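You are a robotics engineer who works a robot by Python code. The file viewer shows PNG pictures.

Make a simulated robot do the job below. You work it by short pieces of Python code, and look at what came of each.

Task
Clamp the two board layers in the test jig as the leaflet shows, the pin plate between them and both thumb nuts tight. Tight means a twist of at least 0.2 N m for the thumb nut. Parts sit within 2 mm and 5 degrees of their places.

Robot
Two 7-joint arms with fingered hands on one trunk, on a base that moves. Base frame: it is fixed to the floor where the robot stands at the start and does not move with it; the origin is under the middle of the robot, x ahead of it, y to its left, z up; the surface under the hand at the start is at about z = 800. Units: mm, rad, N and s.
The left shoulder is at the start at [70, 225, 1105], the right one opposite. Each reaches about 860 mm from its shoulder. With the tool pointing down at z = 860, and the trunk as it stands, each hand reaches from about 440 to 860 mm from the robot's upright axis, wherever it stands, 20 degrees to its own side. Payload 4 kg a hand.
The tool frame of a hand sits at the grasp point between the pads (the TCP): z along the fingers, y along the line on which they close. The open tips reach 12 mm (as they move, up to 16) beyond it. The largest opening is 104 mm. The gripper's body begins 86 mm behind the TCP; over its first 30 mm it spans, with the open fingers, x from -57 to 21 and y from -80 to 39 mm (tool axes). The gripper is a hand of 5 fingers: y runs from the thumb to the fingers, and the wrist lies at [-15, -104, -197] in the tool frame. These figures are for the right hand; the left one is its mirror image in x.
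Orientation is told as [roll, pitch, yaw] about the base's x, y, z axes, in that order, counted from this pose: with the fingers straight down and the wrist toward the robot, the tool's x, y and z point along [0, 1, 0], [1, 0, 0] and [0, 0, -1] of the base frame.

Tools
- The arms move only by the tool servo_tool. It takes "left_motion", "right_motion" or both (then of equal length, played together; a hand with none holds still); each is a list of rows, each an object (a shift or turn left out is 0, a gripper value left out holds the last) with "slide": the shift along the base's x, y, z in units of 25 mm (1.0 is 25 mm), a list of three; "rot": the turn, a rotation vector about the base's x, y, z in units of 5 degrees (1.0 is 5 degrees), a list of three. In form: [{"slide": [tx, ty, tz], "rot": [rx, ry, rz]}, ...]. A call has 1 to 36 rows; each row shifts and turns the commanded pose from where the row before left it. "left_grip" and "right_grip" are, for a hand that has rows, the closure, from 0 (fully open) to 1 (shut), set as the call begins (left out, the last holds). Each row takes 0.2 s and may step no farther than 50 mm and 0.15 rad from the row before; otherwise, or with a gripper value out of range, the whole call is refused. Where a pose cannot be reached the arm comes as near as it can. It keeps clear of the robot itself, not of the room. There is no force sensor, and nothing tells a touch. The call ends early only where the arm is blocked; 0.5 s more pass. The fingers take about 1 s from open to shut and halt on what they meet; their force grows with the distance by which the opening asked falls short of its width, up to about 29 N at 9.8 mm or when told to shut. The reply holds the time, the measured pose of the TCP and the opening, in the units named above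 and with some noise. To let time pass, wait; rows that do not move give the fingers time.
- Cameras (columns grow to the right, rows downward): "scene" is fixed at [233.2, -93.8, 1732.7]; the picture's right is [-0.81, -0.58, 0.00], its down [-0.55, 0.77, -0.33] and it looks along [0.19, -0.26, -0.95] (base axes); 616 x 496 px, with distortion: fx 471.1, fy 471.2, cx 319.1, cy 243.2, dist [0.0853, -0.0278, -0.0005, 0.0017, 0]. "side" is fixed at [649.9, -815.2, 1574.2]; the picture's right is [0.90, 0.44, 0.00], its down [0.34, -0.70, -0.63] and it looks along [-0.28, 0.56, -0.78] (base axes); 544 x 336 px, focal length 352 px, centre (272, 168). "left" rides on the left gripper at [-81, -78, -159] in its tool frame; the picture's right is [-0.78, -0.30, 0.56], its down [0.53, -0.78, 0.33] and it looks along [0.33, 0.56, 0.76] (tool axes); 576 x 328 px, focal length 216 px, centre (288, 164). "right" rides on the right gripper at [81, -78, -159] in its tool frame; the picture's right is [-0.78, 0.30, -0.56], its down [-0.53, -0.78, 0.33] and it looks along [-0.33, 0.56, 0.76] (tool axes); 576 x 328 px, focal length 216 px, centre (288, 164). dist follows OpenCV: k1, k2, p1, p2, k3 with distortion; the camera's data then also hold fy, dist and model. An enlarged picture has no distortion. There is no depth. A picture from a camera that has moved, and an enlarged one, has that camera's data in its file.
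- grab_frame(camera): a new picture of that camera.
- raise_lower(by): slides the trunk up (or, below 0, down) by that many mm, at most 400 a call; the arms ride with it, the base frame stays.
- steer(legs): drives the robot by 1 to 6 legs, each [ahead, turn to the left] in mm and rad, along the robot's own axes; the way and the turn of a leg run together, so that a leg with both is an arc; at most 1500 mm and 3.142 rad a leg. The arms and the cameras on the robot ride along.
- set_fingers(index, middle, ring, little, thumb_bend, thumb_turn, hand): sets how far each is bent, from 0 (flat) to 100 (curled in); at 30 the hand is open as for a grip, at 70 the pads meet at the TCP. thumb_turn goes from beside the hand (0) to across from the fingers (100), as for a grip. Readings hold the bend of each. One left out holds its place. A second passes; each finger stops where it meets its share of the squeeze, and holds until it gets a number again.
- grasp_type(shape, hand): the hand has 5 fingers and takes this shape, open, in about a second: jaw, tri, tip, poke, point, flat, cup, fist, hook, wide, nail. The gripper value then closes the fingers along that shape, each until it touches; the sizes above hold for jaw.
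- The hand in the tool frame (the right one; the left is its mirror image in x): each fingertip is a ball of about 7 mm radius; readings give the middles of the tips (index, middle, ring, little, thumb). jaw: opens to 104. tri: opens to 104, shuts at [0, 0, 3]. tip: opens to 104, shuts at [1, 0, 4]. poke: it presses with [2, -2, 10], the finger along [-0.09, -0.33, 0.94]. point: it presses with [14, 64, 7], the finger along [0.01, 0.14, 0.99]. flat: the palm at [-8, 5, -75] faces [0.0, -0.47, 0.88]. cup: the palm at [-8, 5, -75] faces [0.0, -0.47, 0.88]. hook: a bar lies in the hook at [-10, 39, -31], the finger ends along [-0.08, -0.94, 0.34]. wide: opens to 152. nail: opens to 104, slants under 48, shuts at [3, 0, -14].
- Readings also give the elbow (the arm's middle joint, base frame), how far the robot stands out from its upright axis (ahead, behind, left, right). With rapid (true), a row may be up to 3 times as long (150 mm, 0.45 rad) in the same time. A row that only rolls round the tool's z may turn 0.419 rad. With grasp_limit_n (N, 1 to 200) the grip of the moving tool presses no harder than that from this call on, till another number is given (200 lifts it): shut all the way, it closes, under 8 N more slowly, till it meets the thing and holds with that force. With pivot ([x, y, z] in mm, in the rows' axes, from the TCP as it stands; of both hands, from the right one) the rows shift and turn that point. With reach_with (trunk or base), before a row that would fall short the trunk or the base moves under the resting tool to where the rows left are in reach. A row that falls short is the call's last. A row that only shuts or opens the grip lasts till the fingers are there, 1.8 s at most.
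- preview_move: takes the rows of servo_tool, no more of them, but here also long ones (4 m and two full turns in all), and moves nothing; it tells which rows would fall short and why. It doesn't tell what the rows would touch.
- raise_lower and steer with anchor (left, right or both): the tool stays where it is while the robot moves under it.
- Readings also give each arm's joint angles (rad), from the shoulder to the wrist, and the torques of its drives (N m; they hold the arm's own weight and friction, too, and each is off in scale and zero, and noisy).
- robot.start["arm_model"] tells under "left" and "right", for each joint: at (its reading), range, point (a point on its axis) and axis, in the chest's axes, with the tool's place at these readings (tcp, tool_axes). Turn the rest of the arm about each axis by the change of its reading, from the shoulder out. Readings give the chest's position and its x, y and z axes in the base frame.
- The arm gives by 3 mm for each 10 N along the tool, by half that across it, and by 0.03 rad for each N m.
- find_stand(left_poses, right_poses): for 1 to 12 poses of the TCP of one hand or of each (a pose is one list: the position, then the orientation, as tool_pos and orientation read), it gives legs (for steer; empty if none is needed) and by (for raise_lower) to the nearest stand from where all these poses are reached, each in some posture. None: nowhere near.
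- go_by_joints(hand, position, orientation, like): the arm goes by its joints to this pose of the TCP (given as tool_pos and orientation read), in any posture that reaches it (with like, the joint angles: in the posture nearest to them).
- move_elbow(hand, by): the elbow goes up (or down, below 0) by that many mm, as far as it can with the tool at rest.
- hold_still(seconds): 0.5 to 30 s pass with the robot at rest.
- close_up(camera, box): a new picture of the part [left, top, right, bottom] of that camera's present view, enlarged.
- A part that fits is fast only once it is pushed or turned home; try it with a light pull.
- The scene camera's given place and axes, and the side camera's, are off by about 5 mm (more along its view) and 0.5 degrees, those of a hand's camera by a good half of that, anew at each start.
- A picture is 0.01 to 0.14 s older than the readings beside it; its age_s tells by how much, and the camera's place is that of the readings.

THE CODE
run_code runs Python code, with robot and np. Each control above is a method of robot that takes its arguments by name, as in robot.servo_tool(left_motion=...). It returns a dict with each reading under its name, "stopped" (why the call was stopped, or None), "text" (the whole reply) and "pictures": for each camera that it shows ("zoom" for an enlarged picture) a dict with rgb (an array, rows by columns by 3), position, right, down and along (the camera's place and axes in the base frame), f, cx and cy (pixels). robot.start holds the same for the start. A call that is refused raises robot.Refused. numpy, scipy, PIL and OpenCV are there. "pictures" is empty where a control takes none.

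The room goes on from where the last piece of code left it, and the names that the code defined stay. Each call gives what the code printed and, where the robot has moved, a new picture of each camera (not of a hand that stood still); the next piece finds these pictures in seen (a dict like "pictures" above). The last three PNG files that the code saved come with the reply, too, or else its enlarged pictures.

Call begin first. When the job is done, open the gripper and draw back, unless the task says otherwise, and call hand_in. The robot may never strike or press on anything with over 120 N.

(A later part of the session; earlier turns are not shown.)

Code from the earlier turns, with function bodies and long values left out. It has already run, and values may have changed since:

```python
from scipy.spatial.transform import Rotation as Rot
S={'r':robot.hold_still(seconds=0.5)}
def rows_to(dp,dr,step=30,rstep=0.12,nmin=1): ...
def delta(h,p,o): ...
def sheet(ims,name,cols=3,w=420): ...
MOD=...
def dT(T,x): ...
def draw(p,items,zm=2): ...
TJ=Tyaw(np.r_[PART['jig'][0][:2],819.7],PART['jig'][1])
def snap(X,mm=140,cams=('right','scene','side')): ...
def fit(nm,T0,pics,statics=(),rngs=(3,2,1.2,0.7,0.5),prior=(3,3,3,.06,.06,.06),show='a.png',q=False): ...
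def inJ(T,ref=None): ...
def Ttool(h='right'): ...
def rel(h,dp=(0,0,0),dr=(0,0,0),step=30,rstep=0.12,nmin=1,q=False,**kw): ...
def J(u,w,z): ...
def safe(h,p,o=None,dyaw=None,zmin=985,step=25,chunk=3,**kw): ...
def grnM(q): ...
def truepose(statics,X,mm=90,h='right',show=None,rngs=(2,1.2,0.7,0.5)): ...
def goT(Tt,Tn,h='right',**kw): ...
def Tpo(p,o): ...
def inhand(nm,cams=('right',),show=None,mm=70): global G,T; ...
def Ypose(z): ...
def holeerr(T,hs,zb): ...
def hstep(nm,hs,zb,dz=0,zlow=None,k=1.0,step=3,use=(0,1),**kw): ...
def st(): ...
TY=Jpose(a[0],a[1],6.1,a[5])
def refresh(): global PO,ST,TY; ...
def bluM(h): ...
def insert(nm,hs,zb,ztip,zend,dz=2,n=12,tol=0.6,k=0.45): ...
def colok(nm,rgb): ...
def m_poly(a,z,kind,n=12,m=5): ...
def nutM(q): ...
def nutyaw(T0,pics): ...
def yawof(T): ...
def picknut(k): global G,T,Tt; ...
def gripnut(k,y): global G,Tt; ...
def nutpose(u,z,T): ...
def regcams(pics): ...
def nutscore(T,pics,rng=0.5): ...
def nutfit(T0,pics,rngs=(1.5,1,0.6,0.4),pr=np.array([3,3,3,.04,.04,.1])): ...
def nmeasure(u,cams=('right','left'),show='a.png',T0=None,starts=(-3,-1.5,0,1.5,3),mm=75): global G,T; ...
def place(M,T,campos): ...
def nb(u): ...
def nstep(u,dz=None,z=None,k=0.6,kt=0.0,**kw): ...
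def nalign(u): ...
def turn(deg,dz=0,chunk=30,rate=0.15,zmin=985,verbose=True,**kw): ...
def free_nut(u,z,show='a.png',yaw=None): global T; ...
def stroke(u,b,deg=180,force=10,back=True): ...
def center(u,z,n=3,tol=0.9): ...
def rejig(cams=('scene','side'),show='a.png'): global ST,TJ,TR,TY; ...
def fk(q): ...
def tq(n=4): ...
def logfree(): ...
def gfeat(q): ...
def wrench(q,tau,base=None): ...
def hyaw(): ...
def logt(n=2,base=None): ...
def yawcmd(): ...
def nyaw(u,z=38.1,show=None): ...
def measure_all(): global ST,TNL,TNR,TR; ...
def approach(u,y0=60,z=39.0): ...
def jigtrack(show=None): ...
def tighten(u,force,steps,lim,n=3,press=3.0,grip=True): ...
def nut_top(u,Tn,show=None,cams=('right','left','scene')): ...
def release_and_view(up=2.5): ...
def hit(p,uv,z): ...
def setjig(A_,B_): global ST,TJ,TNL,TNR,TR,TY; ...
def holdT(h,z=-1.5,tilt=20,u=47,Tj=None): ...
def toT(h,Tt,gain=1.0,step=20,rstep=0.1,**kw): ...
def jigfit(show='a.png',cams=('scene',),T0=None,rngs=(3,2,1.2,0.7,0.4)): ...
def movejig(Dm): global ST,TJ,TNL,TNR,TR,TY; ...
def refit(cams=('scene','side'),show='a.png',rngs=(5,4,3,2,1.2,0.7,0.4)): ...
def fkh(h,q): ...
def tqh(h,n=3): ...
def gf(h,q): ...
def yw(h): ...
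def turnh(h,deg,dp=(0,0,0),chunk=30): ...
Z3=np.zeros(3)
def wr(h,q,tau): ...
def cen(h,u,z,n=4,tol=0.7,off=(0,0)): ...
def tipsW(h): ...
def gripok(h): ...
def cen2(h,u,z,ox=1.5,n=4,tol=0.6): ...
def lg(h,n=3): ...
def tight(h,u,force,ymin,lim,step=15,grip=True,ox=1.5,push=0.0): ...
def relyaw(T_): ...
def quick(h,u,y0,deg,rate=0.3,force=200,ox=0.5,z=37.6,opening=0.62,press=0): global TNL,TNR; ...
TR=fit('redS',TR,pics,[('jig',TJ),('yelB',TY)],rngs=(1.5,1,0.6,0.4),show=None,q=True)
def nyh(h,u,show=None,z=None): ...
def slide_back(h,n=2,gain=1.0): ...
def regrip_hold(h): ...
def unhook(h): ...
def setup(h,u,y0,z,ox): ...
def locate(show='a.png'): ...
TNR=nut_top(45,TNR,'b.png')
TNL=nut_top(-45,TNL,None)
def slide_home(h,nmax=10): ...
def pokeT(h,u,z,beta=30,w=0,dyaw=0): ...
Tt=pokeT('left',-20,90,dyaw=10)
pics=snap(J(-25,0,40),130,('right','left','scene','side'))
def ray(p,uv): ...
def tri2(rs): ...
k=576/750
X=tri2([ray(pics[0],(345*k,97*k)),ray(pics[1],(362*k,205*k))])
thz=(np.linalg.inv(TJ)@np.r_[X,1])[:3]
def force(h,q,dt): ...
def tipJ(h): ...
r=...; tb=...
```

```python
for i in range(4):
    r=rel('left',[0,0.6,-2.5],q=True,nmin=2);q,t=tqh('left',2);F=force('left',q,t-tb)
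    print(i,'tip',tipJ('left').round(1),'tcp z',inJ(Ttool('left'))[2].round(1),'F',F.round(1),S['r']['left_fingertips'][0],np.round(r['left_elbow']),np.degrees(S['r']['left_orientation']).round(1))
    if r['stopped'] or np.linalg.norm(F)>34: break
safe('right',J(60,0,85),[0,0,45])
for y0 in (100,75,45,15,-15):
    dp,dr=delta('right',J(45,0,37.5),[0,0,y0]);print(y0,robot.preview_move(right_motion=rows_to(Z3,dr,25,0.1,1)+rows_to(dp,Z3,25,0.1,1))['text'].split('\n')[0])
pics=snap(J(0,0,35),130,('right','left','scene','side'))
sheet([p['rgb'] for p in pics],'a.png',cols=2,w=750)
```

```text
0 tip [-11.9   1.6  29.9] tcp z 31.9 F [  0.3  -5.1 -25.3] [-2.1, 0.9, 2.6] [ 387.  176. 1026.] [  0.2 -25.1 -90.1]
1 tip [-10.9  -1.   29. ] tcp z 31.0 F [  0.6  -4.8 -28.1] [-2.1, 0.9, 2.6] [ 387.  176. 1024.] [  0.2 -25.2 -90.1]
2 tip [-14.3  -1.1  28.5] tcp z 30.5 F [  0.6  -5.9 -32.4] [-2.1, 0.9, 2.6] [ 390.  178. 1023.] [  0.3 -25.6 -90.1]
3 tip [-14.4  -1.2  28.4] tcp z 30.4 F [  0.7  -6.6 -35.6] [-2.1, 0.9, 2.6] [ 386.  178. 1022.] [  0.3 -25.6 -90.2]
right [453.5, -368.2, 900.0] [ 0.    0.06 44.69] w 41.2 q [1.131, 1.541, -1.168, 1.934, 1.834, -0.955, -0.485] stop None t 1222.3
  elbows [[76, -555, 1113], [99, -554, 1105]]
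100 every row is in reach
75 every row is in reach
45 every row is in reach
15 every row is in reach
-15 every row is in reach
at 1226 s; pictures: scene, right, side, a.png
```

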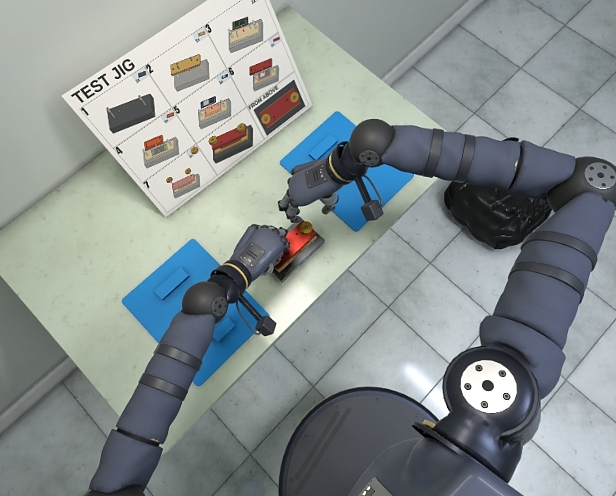

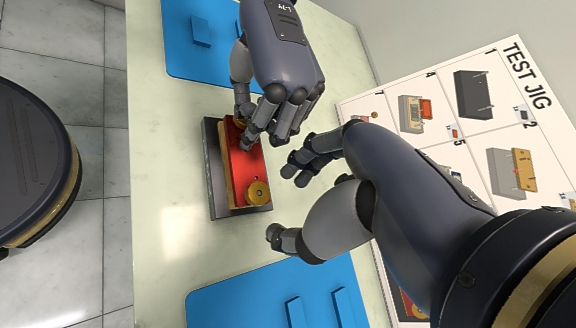

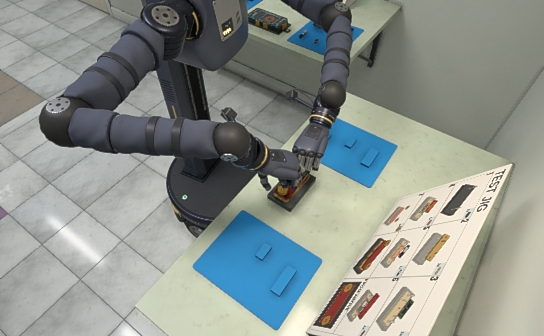

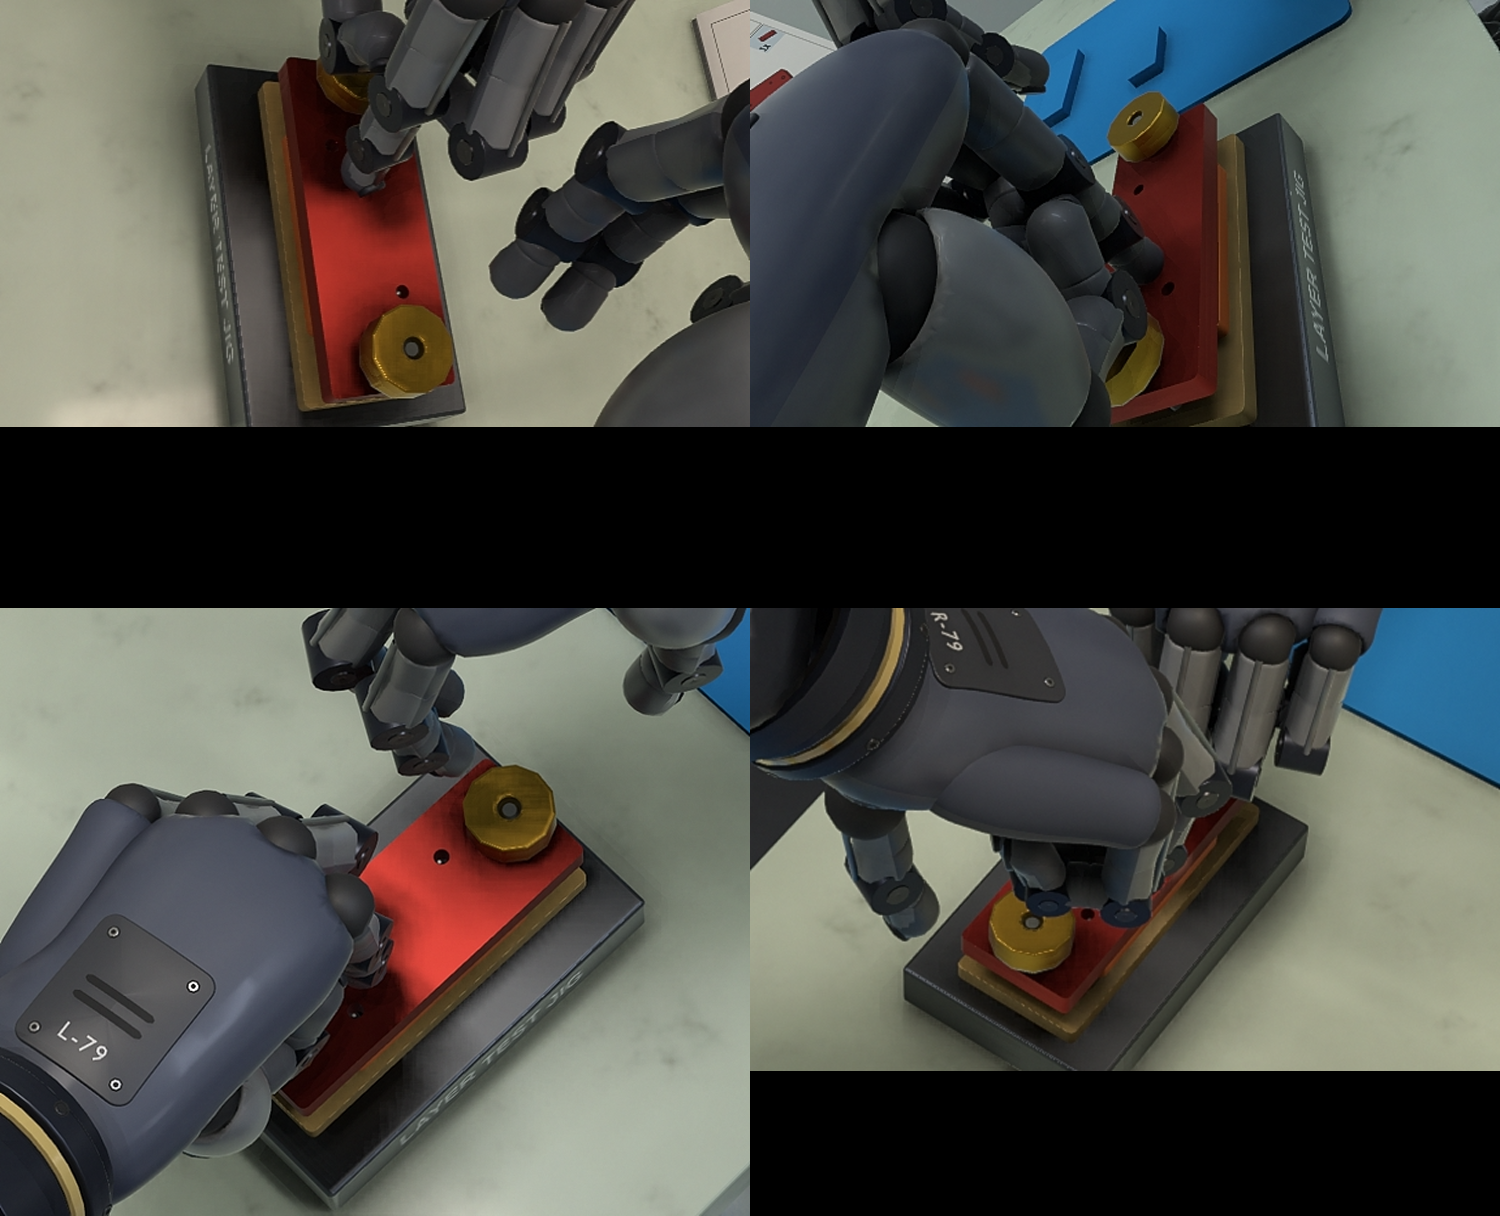

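```python
def toJ(X): return (np.linalg.inv(TJ)@np.r_[X,1])[:3].round(1)
k=576/750;k2=616/750
print('middle PIP',toJ(tri2([ray(pics[0],(462*k,152*k)),ray(pics[2],(362*k2,(852-608)*k2))])))
print('index DIP',toJ(tri2([ray(pics[0],(360*k,150*k)),ray(pics[2],(378*k2,(972-608)*k2))])))
print('right index PIP',np.linalg.inv(Ttool())@np.r_[tri2([ray(pics[0],(595*k,158*k)),ray(pics[2],(392*k2,(738-608)*k2))]),1])
print('right index DIP',np.linalg.inv(Ttool())@np.r_[tri2([ray(pics[0],(535*k,215*k)),ray(pics[2],(420*k2,(767-608)*k2))]),1])
refit(show=None)
TNR=nut_top(45,TNR,None,cams=('right','left','scene'));print(relyaw(TNR),yawof(TNR)%30)
```

```text
middle PIP [-0.1  7.2 71.6]
index DIP [-13.8  -9.4  41.3]
right index PIP [ 17.088  42.09  -33.05    1.   ]
right index DIP [ 16.427  36.23  -10.308   1.   ]
      jig step [ 0.11  0.03 -0.03] total [ 0.24 -0.4  -0.77] red vs pred [0.34 0.08 0.58]
   nut 45 yaw30 [12.8, 13.0, 13.1, 13.2, 14.1] [135. 135. 135. 134. 131.] z 37.46
23.06572927764791 12.826690691680128
at 1232 s; pictures: 3620_zoom.png, 3622_zoom.png, 3624_zoom.png
```

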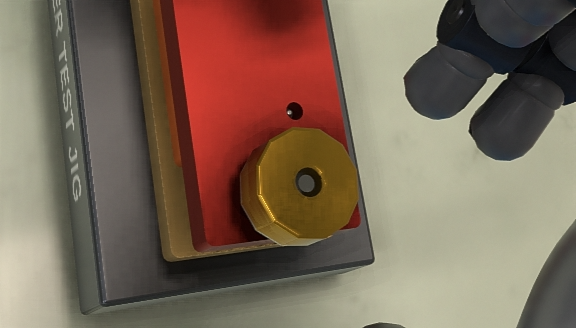

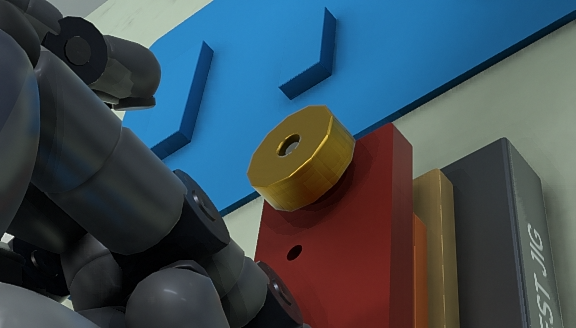

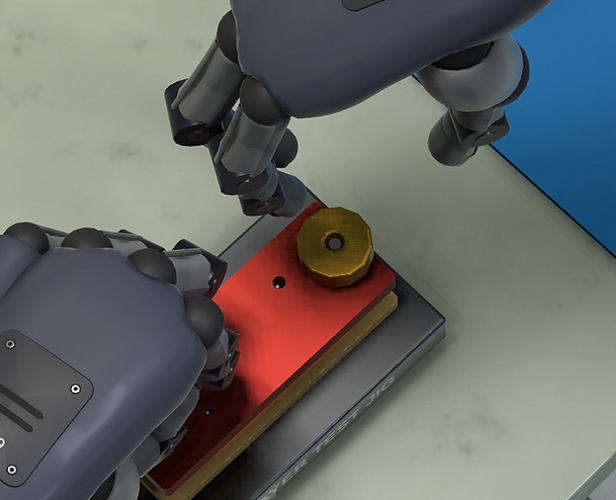

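```python
safe('right',J(55,0,70),[0,0,8])
safe('right',J(46,0,57),[0,0,8])
rel('right',[0,0,-17],q=True,step=6)
cen2('right',45,37.3,ox=0.3,n=5,tol=0.5)
lg('right',3)
def steps(h,u,seq,lim=0.45):
    for a in seq:
        r=rel(h,Z3,np.radians([0,0,-a]),rstep=0.2,q=True);w=lg(h,4);print('   mean',w.round(3))
        d=refit(show=None,rngs=(2,1.2,0.7,0.4));y=nyh(h,u,'b.png')
        f=np.array(S['r'][h+'_fingertips'])
        if r['stopped'] or f[4,1]>-12 or f[4,0]>5.5 or min(f[0,1],f[1,1])<7.5 or abs(w[2])>lim or abs(d[5])>1: print('   stop');return False
    return True
rel('right',q=True,right_grip=0.92,grasp_limit_n=200);lg('right',3)
steps('right',45,(7,6,5))
```

```text
right [452.7, -360.4, 890.9] [ 0.   -0.06  7.96] w 41.2 q [1.084, 1.571, -1.169, 2.183, 1.178, -0.937, 0.602] stop None t 1238.1
  elbows [[90, -558, 1110], [87, -554, 1109], [86, -553, 1109]]
right [453.7, -349.9, 876.3] [-0.06  0.06  8.08] w 41.2 q [1.059, 1.539, -1.189, 2.19, 1.11, -0.929, 0.654] stop None t 1238.9
  elbows [[98, -553, 1103]]
   centred, rest [0.2 0.2 1.2]
   right yaw 8.1 nut in tool [-0.   0.4  2.5] F [-0.   0.2] Mz [-0.02  0.05 -0.  ] w 41.2 tips [8.5, 27.4, 4.3] [-8.3, 28.6, 3.1] [0.3, -29.9, 2.2]
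   right yaw 8.1 nut in tool [-1.4  0.2 13.5] F [ 3.9 -6.9] Mz [-0.14  0.02  0.09] w 9.0 tips [9.3, 11.3, 4.2] [-8.8, 12.2, 3.7] [-0.3, -12.8, 3.0]
   right yaw 0.9 nut in tool [-1.4 -0.1 13.5] F [-1.2 -6.2] Mz [0.06 0.04 0.03 0.02] w 9.0 tips [9.4, 11.9, 4.1] [-8.8, 12.2, 3.7] [-0.3, -12.8, 3.0]
   mean [-1.209 -6.189  0.04 ]
      jig step [-0.58  0.17 -0.53] total [-0.33 -0.22 -1.29] red vs pred [0.26 0.05 0.54]
      nut rel 22.7 (stored 23.1) minus hand 11.1 cands [(23, 86), (23, 87), (22, 86), (11, 63), (25, 82), (24, 85)]
   right yaw -5.0 nut in tool [-1.  -1.1 13.1] F [-1.1 -6.2] Mz [0.07 0.01 0.05 0.01] w 9.0 tips [9.4, 11.9, 4.1] [-8.8, 12.2, 3.7] [-0.3, -12.8, 3.0]
   mean [-1.122 -6.223  0.035]
      jig step [0.04 0.02 0.01] total [-0.29 -0.2  -1.28] red vs pred [0.34 0.05 0.5 ]
      nut rel 23.1 (stored 23.1) minus hand -12.7 cands [(23, 81), (22, 80), (21, 79), (10, 61), (27, 67), (24, 81)]
   right yaw -9.7 nut in tool [-0.9 -0.5 13.1] F [-1.  -7.9] Mz [0.08 0.04 0.   0.05] w 9.0 tips [9.4, 11.9, 4.1] [-8.8, 12.2, 3.7] [-0.3, -12.8, 3.0]
   mean [-1.049 -7.906  0.046]
      jig step [0.04 0.01 0.  ] total [-0.26 -0.19 -1.28] red vs pred [0.36 0.07 0.51]
      nut rel 23.7 (stored 23.1) minus hand -7.3 cands [(23, 80), (22, 80), (21, 79), (11, 62), (27, 70), (24, 82)]
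at 1271 s; pictures: scene, right, side, b.png
```

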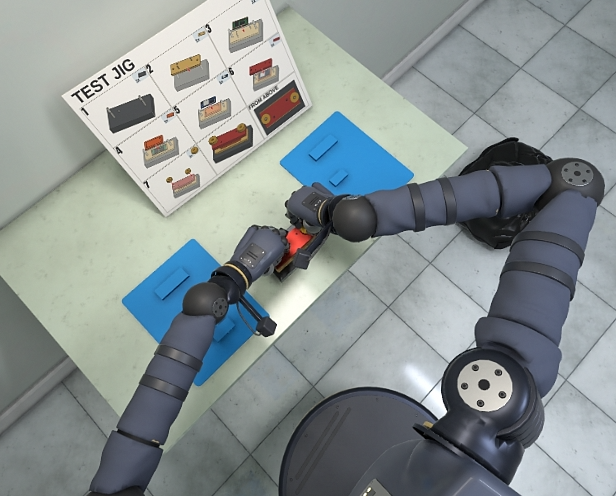

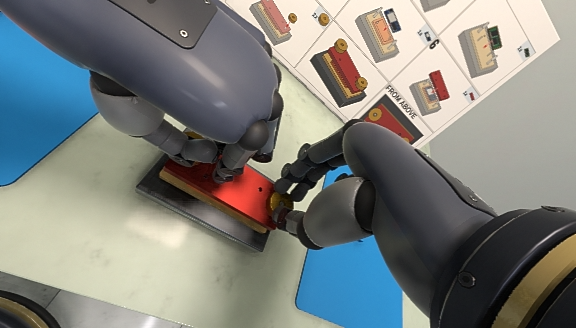

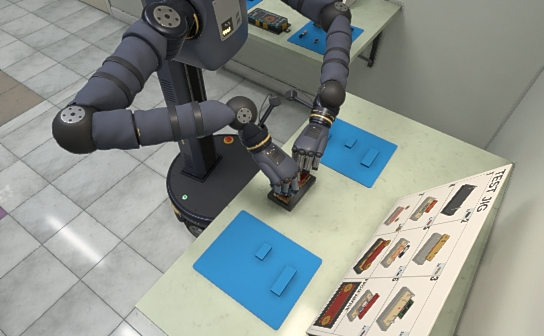

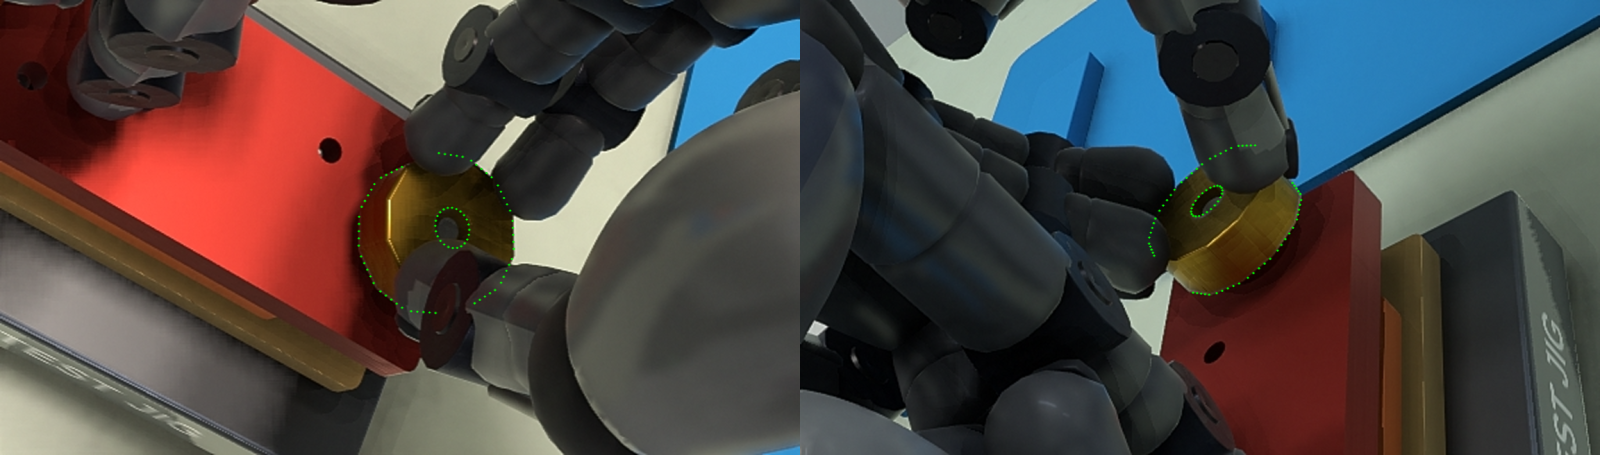

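```python
rel('right',[0,0,16],q=True,step=5)
rel('right',q=True,right_grip=0.62);lg('right',1)
refit(show=None)
safe('right',J(45,0,52),[0,0,8])
rel('right',[0,0,-11],q=True,step=5)
def cenz(h,u,z,ox,n=6):
    for i in range(n):
        d=J(u,0,z)+Ttool(h)[:3,0]*ox-Ttool(h)[:3,3]
        if np.abs(d).max()<0.55: break
        rel(h,d*0.5,q=True,nmin=2,step=5)
    print('   centred, rest',(J(u,0,z)+Ttool(h)[:3,0]*ox-Ttool(h)[:3,3]).round(1))
cenz('right',45,37.9,0.3)
lg('right',2)
rel('right',q=True,right_grip=0.83);lg('right',2)
rel('right',q=True,right_grip=0.91);lg('right',3)
q,t=tqh('left',2);print('press',force('left',q,t-tb).round(1),tipJ('left').round(1))
```

```text
right yaw -9.7 nut in tool [-0.   0.3 20. ] F [-0.   0.1] Mz [-0.] w 38.5 tips [9.8, 27.1, 4.1] [-8.2, 26.8, 3.8] [0.3, -27.4, 1.8]
      jig step [0.02 0.01 0.01] total [-0.23 -0.18 -1.27] red vs pred [0.4  0.1  0.52]
right [453.1, -349.9, 870.3] [-0.06  0.06  7.85] w 38.7 q [1.021, 1.534, -1.166, 2.19, 1.089, -0.923, 0.674] stop None t 1279.6
  elbows [[107, -552, 1099], [98, -554, 1100]]
   centred, rest [ 0.2 -0.5 -1.2]
   right yaw 7.6 nut in tool [-0.9  0.2  5.7] F [-0.  -0.4] Mz [0.06 0.02] w 38.7 tips [9.8, 27.1, 4.1] [-8.2, 26.8, 3.8] [0.3, -27.4, 1.8]
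   right yaw 7.8 nut in tool [-2.   0.1 12.4] F [-0.2 -4.2] Mz [0.06 0.04] w 16.0 tips [8.5, 11.7, 4.3] [-9.6, 14.3, 3.2] [-0.2, -13.1, 2.3]
   right yaw 7.6 nut in tool [-1.4 -2.3 13. ] F [ 3.4 -6.9] Mz [0.14 0.09 0.02] w 10.9 tips [8.2, 12.0, 4.2] [-8.9, 14.4, 5.7] [0.2, -12.8, 2.9]
press [  0.6  -7.6 -35. ] [-13.8  -2.5  27.8]
at 1293 s; pictures: scene, right, side, 3680_zoom.png, 3682_zoom.png
```

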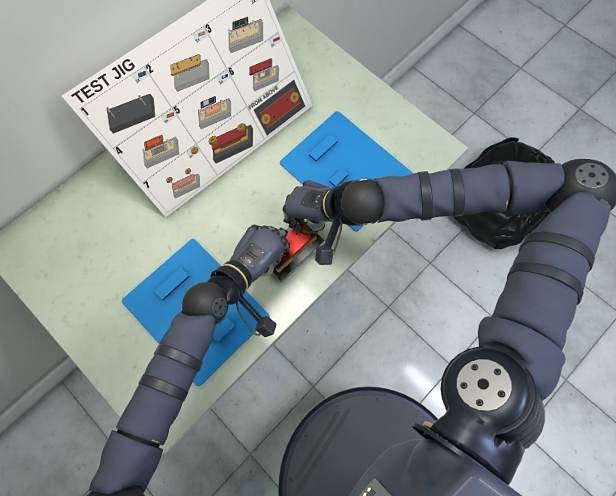

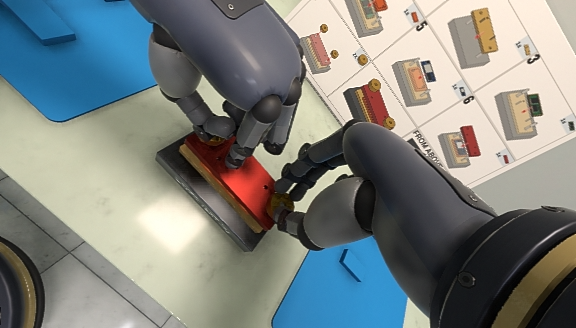

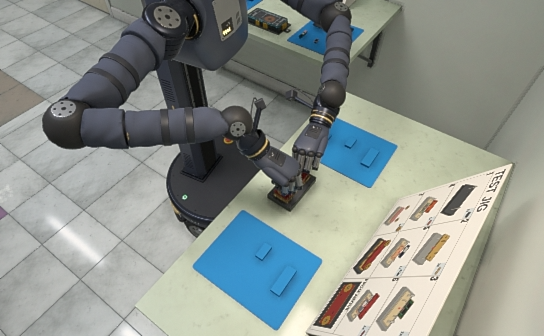

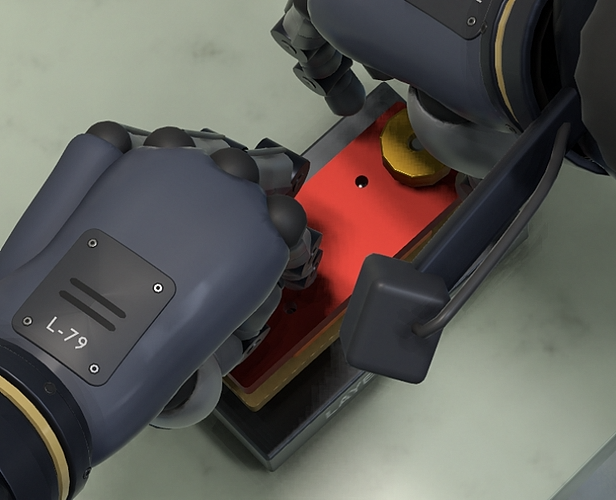

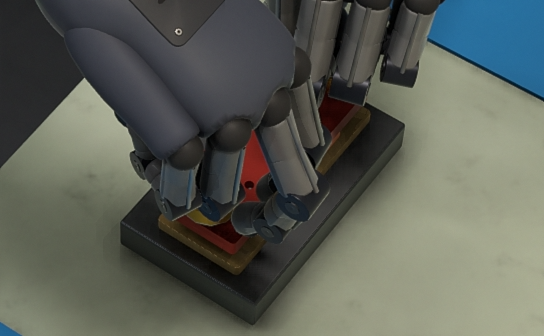

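```python
rel('right',[0,0,13],q=True,step=5)
rel('right',q=True,right_grip=0.70);lg('right',1)
refit(show=None)
safe('right',J(45,0,52),[0,0,8])
def fine(h,u,z,ox,oy=0,n=14,tz=0.45,txy=0.8):
    for i in range(n):
        T_=Ttool(h);d=J(u,0,z)+T_[:3,0]*ox+T_[:3,1]*oy-T_[:3,3]
        if abs(d[2])<tz and np.abs(d[:2]).max()<txy: break
        rel(h,d*(0.4 if np.abs(d).max()<3 else 0.75),q=True,nmin=2,step=5)
    print('   fine',i,d.round(1));return i<n-1
fine('right',45,50,0.3,n=5,tz=2)
ok=fine('right',45,37.2,0.3)
lg('right',2)
if ok:
    rel('right',q=True,right_grip=0.91);lg('right',3)
pics=snap(J(42,0,33),70,('right','left'))
sheet([p['rgb'] for p in pics],'a.png',cols=2,w=800)
```

```text
right yaw 7.6 nut in tool [-1.1  0.  18.8] F [-0.1 -0.1] Mz [0.02] w 30.4 tips [8.9, 21.9, 4.0] [-8.5, 22.8, 4.3] [-0.2, -22.9, 2.7]
      jig step [0.08 0.04 0.01] total [-0.15 -0.15 -1.26] red vs pred [0.36 0.05 0.52]
right [455.9, -350.0, 870.1] [-0.17 -0.23  8.08] w 30.5 q [1.011, 1.536, -1.161, 2.189, 1.087, -0.916, 0.663] stop None t 1300.3
  elbows [[100, -554, 1103]]
   fine 2 [-0.   0.7 -0.8]
   fine 8 [-0.4 -0.3 -0.1]
   right yaw 8.1 nut in tool [-0.5 -0.3  3.8] F [-0.1  0.6] Mz [-0.05 -0.03] w 30.5 tips [8.9, 21.9, 4.0] [-8.5, 22.8, 4.3] [-0.2, -22.9, 2.7]
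   right yaw 8.5 nut in tool [-1.3  1.6  6.2] F [ 1.6 -1.1] Mz [-0.01 -0.06 -0.07] w 10.5 tips [10.7, 9.3, 4.1] [-10.0, 12.0, 3.7] [-2.4, -14.9, 3.2]
at 1314 s; pictures: scene, right, side, a.png
```

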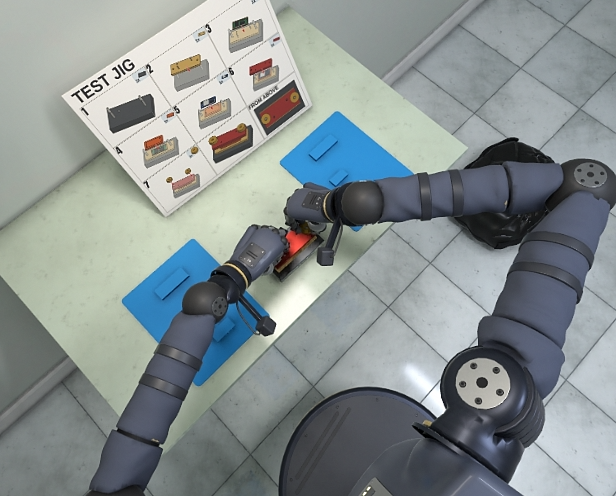

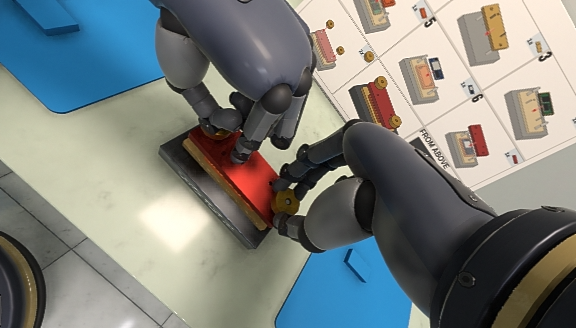

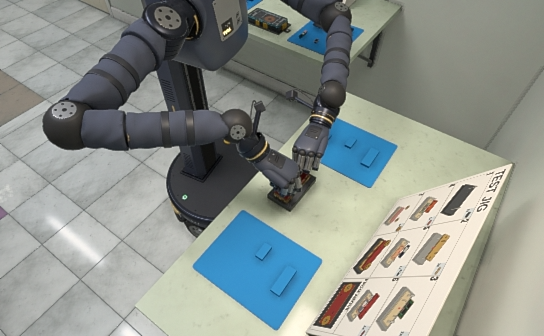

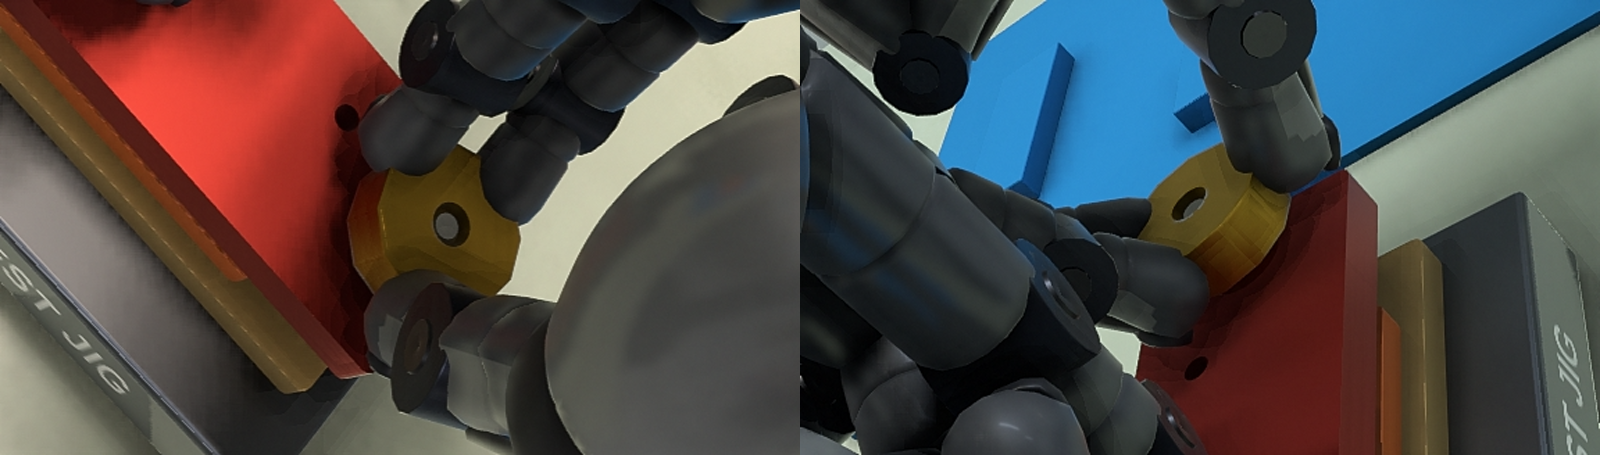

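```python
rel('right',[0,0,-3],q=True,nmin=2);w=lg('right',3)
if inJ(Ttool())[2]<40.5: steps('right',45,(7,6,5))
```

```text
right yaw 8.4 nut in tool [-1.9 -0.9  3.7] F [ 2.6 -3.2] Mz [-0.07  0.01  0.02] w 7.4 tips [10.0, 11.3, 4.7] [-7.7, 12.2, 5.4] [-2.3, -17.1, 4.4]
   right yaw 1.3 nut in tool [-1.7  0.5  3.1] F [ 0.2 -3.1] Mz [-0.05 -0.03 -0.04 -0.05] w 7.2 tips [9.7, 11.4, 5.1] [-7.7, 12.2, 5.4] [-2.3, -17.1, 4.4]
   mean [ 0.235 -3.11  -0.043]
      jig step [ 0.08  0.03 -0.01] total [-0.07 -0.12 -1.27] red vs pred [0.33 0.21 0.69]
      nut rel 22.5 (stored 23.1) minus hand 10.5 cands [(23, 79), (21, 78), (16, 75), (6, 76), (29, 77), (26, 78)]
   right yaw -4.6 nut in tool [-4.2 -0.9  1.9] F [-3.8 -3.2] Mz [-0.1  -0.13 -0.04 -0.08] w 7.4 tips [10.4, 9.9, 4.2] [-7.6, 14.0, 5.5] [1.6, -13.8, 2.6]
   mean [-3.759 -3.244 -0.088]
      jig step [ 0.05  0.   -0.01] total [-0.01 -0.11 -1.28] red vs pred [0.18 0.26 1.17]
      nut rel 22.3 (stored 23.1) minus hand -13.9 cands [(22, 71), (21, 70), (17, 67), (9, 63), (29, 61), (24, 67)]
   right yaw -9.5 nut in tool [-4.4 -0.4  2.2] F [-3.2 -4.1] Mz [-0.03 -0.06 -0.09 -0.06] w 7.7 tips [10.4, 9.9, 4.2] [-9.2, 15.8, 4.4] [2.2, -14.0, 4.2]
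   mean [-3.213 -4.106 -0.058]
      jig step [ 0.04  0.   -0.01] total [ 0.03 -0.11 -1.29] red vs pred [0.13 0.39 0.94]
      nut rel 18.5 (stored 23.1) minus hand -12.7 cands [(19, 80), (17, 79), (16, 78), (13, 76), (5, 68), (24, 73)]
at 1341 s; pictures: scene, right, side, b.png
```

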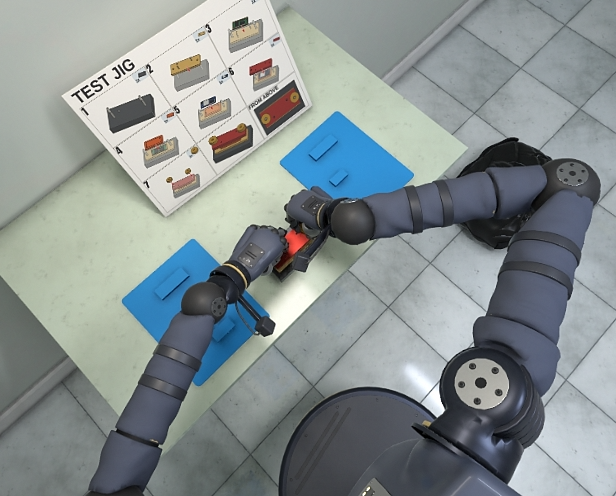

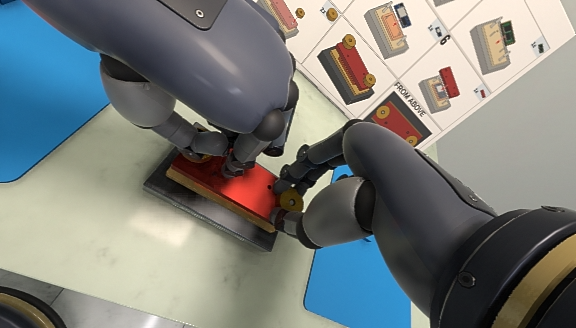

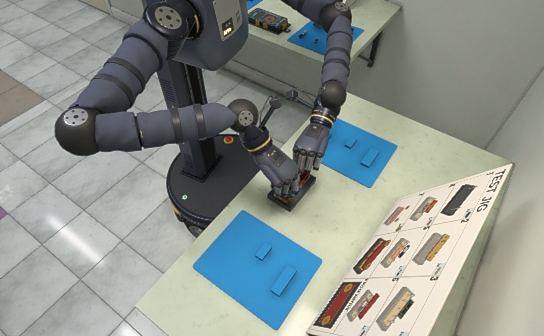

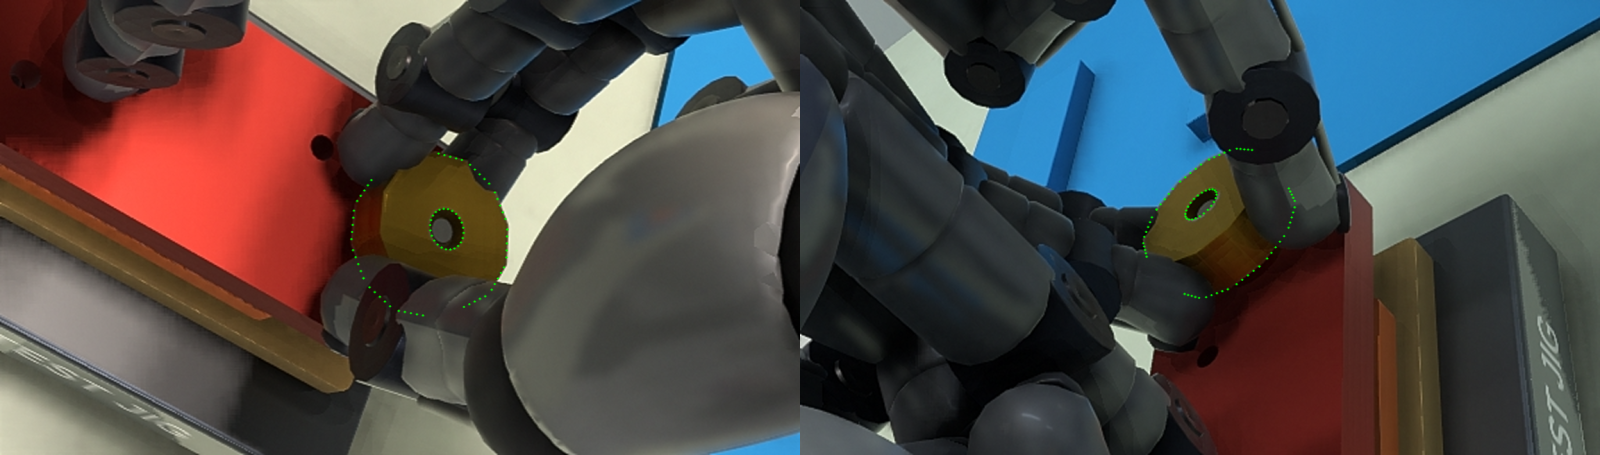

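```python
rel('right',[0,0,2],q=True,nmin=2,right_grip=0.66);S['r']=robot.hold_still(seconds=0.7);lg('right',1)
rel('right',[0,0,30],q=True,step=8)
safe('right',J(95,0,90),[0,0,20])
refit()
pics=snap(J(0,0,15),140,('right','left','scene'))
Tr=fit('redS',TR,pics,[('jig',TJ)],rngs=(2,1.5,1,0.6,0.4),show='c.png',q=True);print('red',inJ(Tr));TR=Tr
ST=[('jig',TJ),('redS',TR),('yelB',TY)]
t_=nut_top(45,TNR,'b.png');print(relyaw(t_))
q,t=tqh('left',2);print('press',force('left',q,t-tb).round(1),tipJ('left').round(1))
```

```text
right yaw -9.7 nut in tool [-2.   1.4  3.1] F [ 0.1 -0. ] Mz [-0.02] w 33.0 tips [8.4, 25.5, 4.5] [-9.7, 25.6, 4.4] [0.1, -24.6, 2.8]
right [445.1, -397.8, 910.5] [-0.29  0.06 20.  ] w 33.0 q [1.023, 1.667, -1.075, 2.066, 1.541, -0.86, 0.082] stop None t 1350.5
  elbows [[85, -555, 1115], [65, -554, 1123]]
      jig step [0.03 0.01 0.01] total [ 0.06 -0.11 -1.28] red vs pred [0.18 0.64 0.66]
red [ 0.781  0.706 23.26  -0.178 -0.126 -0.055]
   nut 45 yaw30 [4.4, 4.7, 4.3, 5.0, 21.6] [117. 116. 118. 116.  96.] z 37.33
15.055191511425193
press [ -0.2  -7.  -34.2] [-13.2  -1.1  29. ]
at 1352 s; pictures: scene, right, side, a.png, c.png, b.png
```

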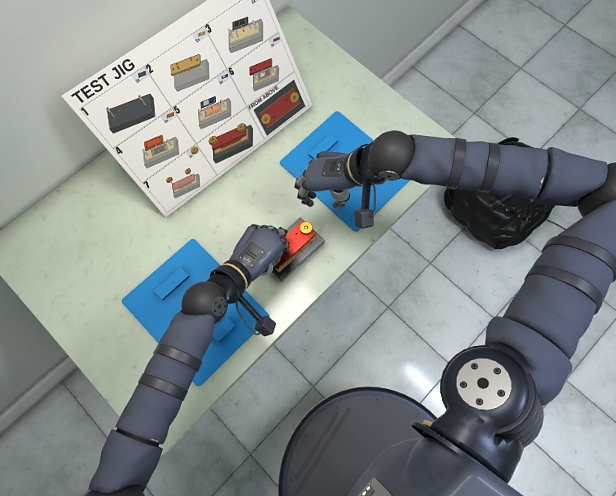

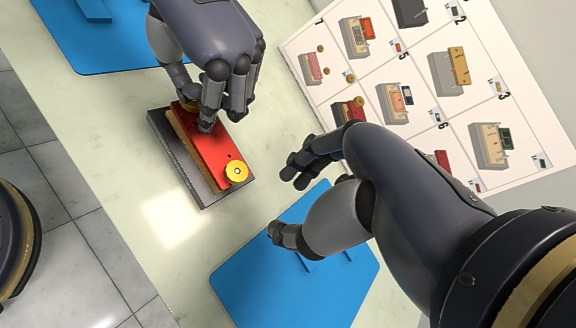

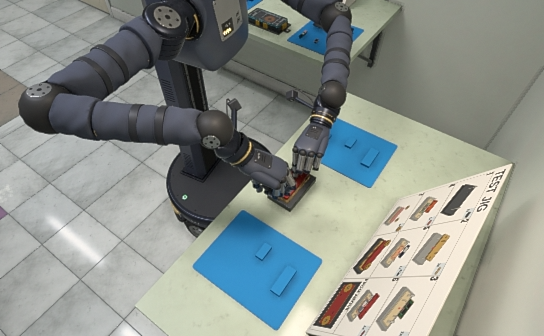

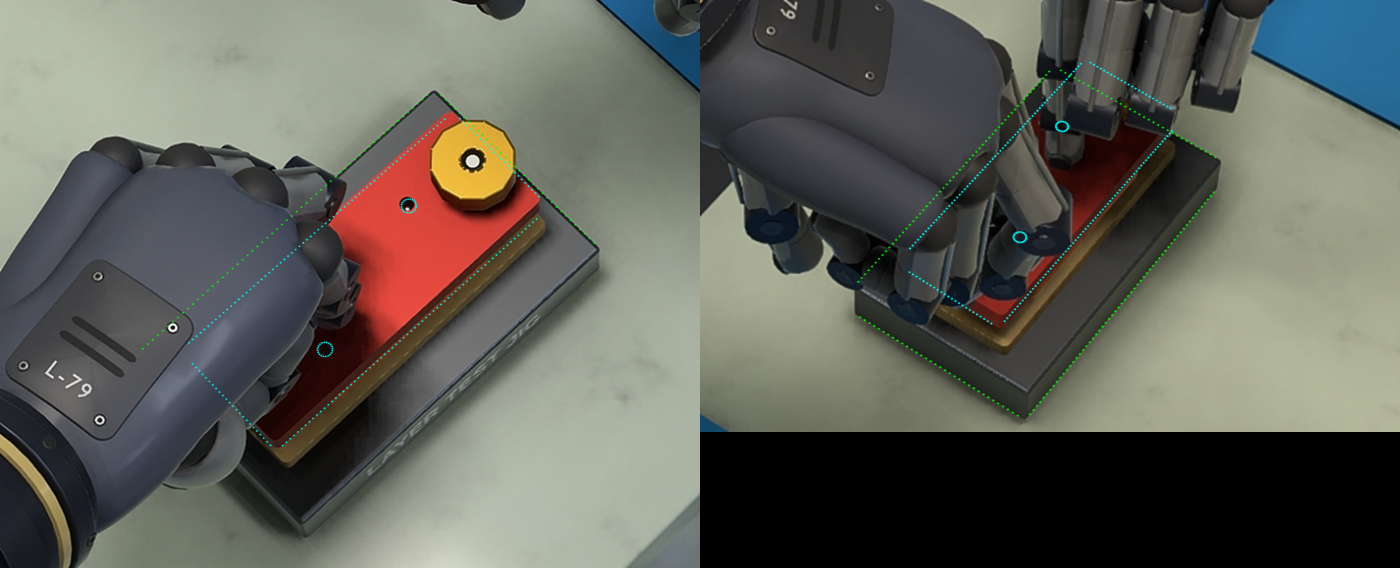

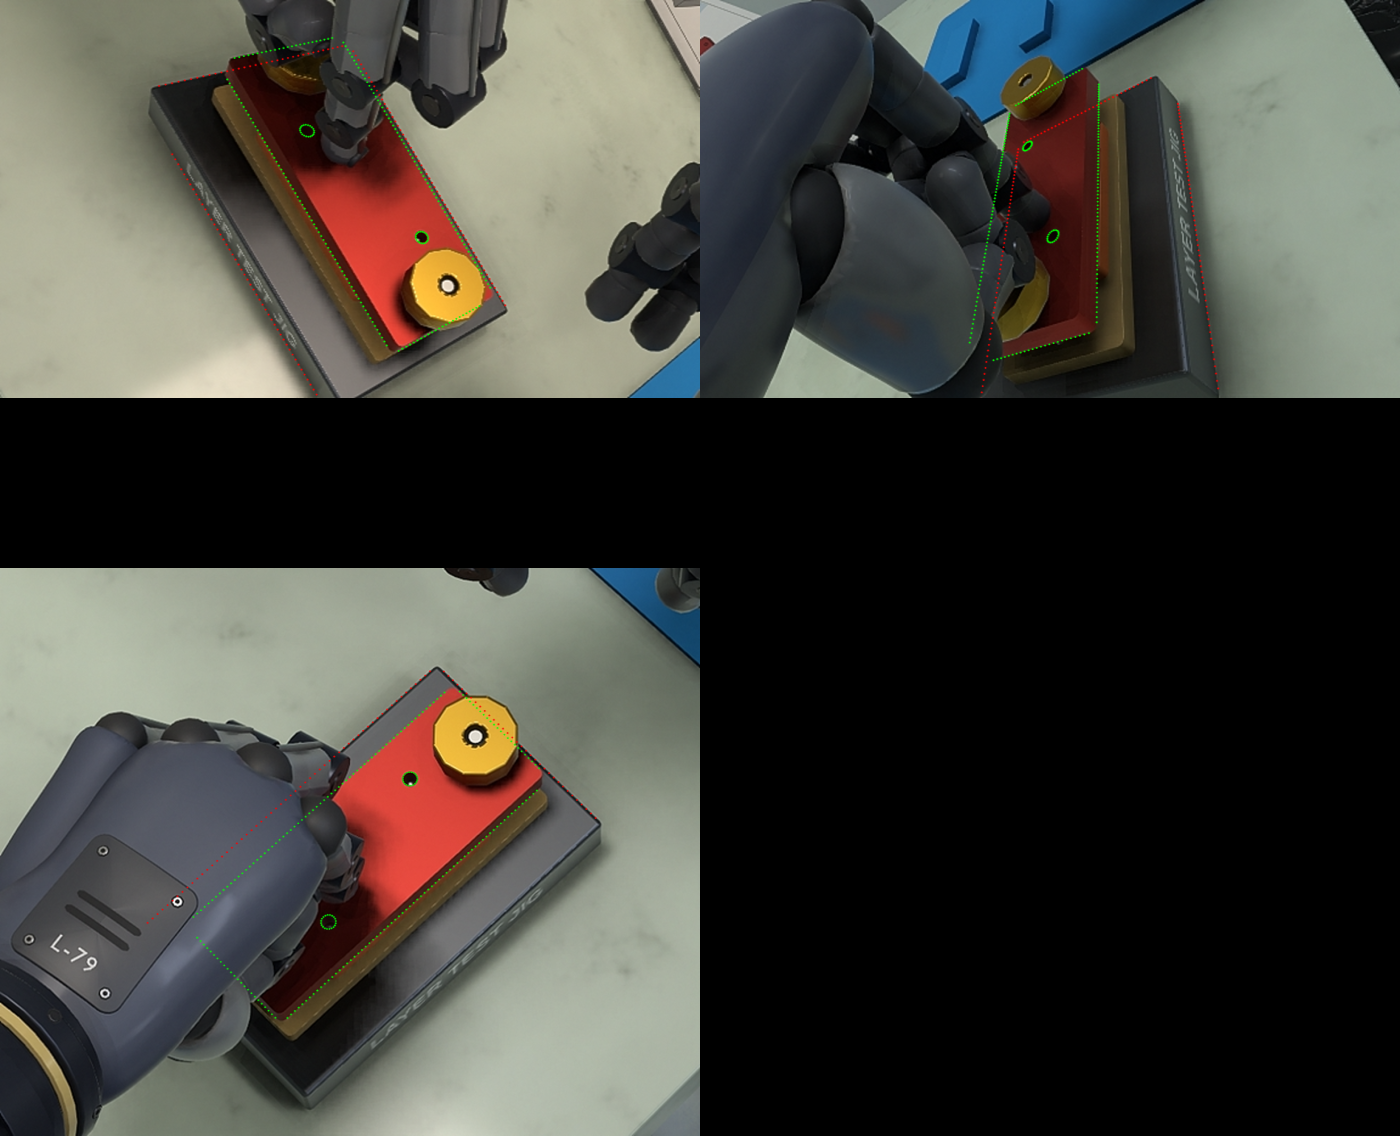

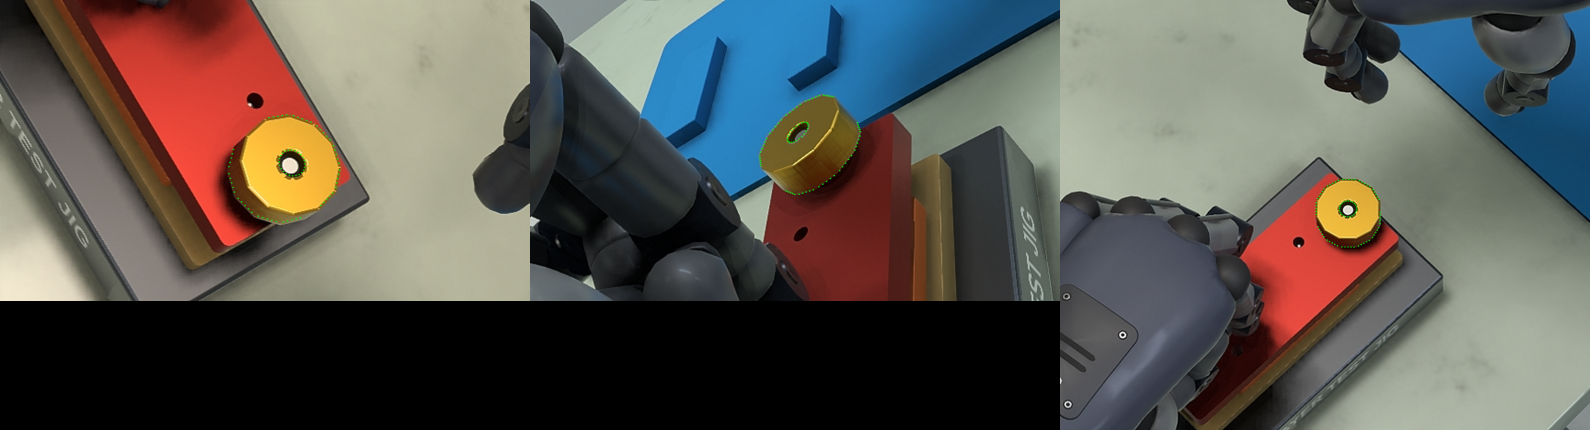

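```python
TNR=t_;ADV={45:8.0,-45:0.0}
def meas_nut(u,cams=('right','left','scene'),show='b.png'):
    global TNL,TNR
    Tn=TNL if u<0 else TNR
    pics=regcams(snap(J(u*0.85,0,36),75,cams))
    C=[nutfit(dT(Tn,np.r_[0,0,0,0,0,np.radians(a)]),pics,pr=np.array([.4,.4,.3,.005,.005,.2])) for a in range(0,-30,-5)]
    sc=[nutscore(t,pics).sum() for t in C];T1=C[int(np.argmax(sc))]
    adv=(relyaw(Tn)-relyaw(T1)+2)%30-2
    print(f"   nut {u} rel {relyaw(Tn):.1f} -> {relyaw(T1):.1f} adv(mod30) {adv:.1f} z {inJ(T1)[2]:.2f} cands {[(round(relyaw(c)),int(s)) for c,s in zip(C,sc)]}")
    if show: sheet([draw(p,[(MOD['nut'],T1,(0,255,0))]) for p in pics],show,cols=3,w=530)
    if u<0: TNL=T1
    else: TNR=T1
    return adv
def pstroke(h,u,y0,deg,force,z=37.8):
    safe(h,J(u,0,56),[0,0,y0])
    fine(h,u,50,0.3,n=4,tz=2,txy=1.2)
    if not fine(h,u,z,0.3,tz=0.6,txy=1.0): return None
    rel(h,q=True,grasp_limit_n=force,**{h+'_grip':0.9});lg(h,1)
    for i in range(2):
        r=rel(h,Z3,np.radians([0,0,-deg/2]),rstep=0.1,q=True);lg(h,2)
        if r['stopped'] or not gripok(h): break
    rel(h,q=True,**{h+'_grip':0.66})
    rel(h,[0,0,22],q=True,step=8)
    s=np.sign(u);safe(h,J(s*80,0,80),[0,0,y0])
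    refit(show=None,rngs=(2,1.2,0.7,0.4))
    a=meas_nut(u);ADV[u]+=a;print('   total advance',ADV);return a
rel('left',[0,3,0],q=True,nmin=2)
pstroke('right',45,5,26,12)
```

```text
right [454.1, -349.2, 877.8] [ 0.   -0.11  5.1 ] w 33.0 q [0.972, 1.531, -1.096, 2.208, 1.065, -0.965, 0.733] stop None t 1357.1
  elbows [[100, -555, 1099]]
   fine 2 [-0.7 -0.  -1. ]
   fine 8 [-0.1 -0.5  0.5]
   right yaw 5.2 nut in tool [-0.6  2.2  5.7] F [1.2 2.2] Mz [-0.01] w 16.1 tips [9.8, 12.4, 2.9] [-10.4, 13.7, 2.8] [-0.2, -11.7, 1.6]
   right yaw -7.8 nut in tool [-1.   1.8  5. ] F [-0.7  3.5] Mz [-0.07 -0.06] w 15.6 tips [9.6, 11.6, 3.5] [-9.1, 12.8, 3.6] [-2.7, -12.7, 2.4]
right [448.0, -382.9, 901.2] [ 0.   -0.11  5.33] w 36.8 q [0.974, 1.628, -1.045, 2.169, 1.222, -0.927, 0.583] stop None t 1371.8
  elbows [[72, -553, 1121]]
      jig step [ 0.09  0.03 -0.01] total [ 0.15 -0.08 -1.29] red vs pred [-0.13 -0.1   0.1 ]
   nut 45 rel 15.1 -> 4.4 adv(mod30) 10.6 z 37.27 cands [(5, 147), (5, 149), (5, 150), (5, 148), (4, 151), (10, 118)]
   total advance {45: 18.647118870196834, -45: 0.0}
at 1373 s; pictures: scene, right, side, b.png
```

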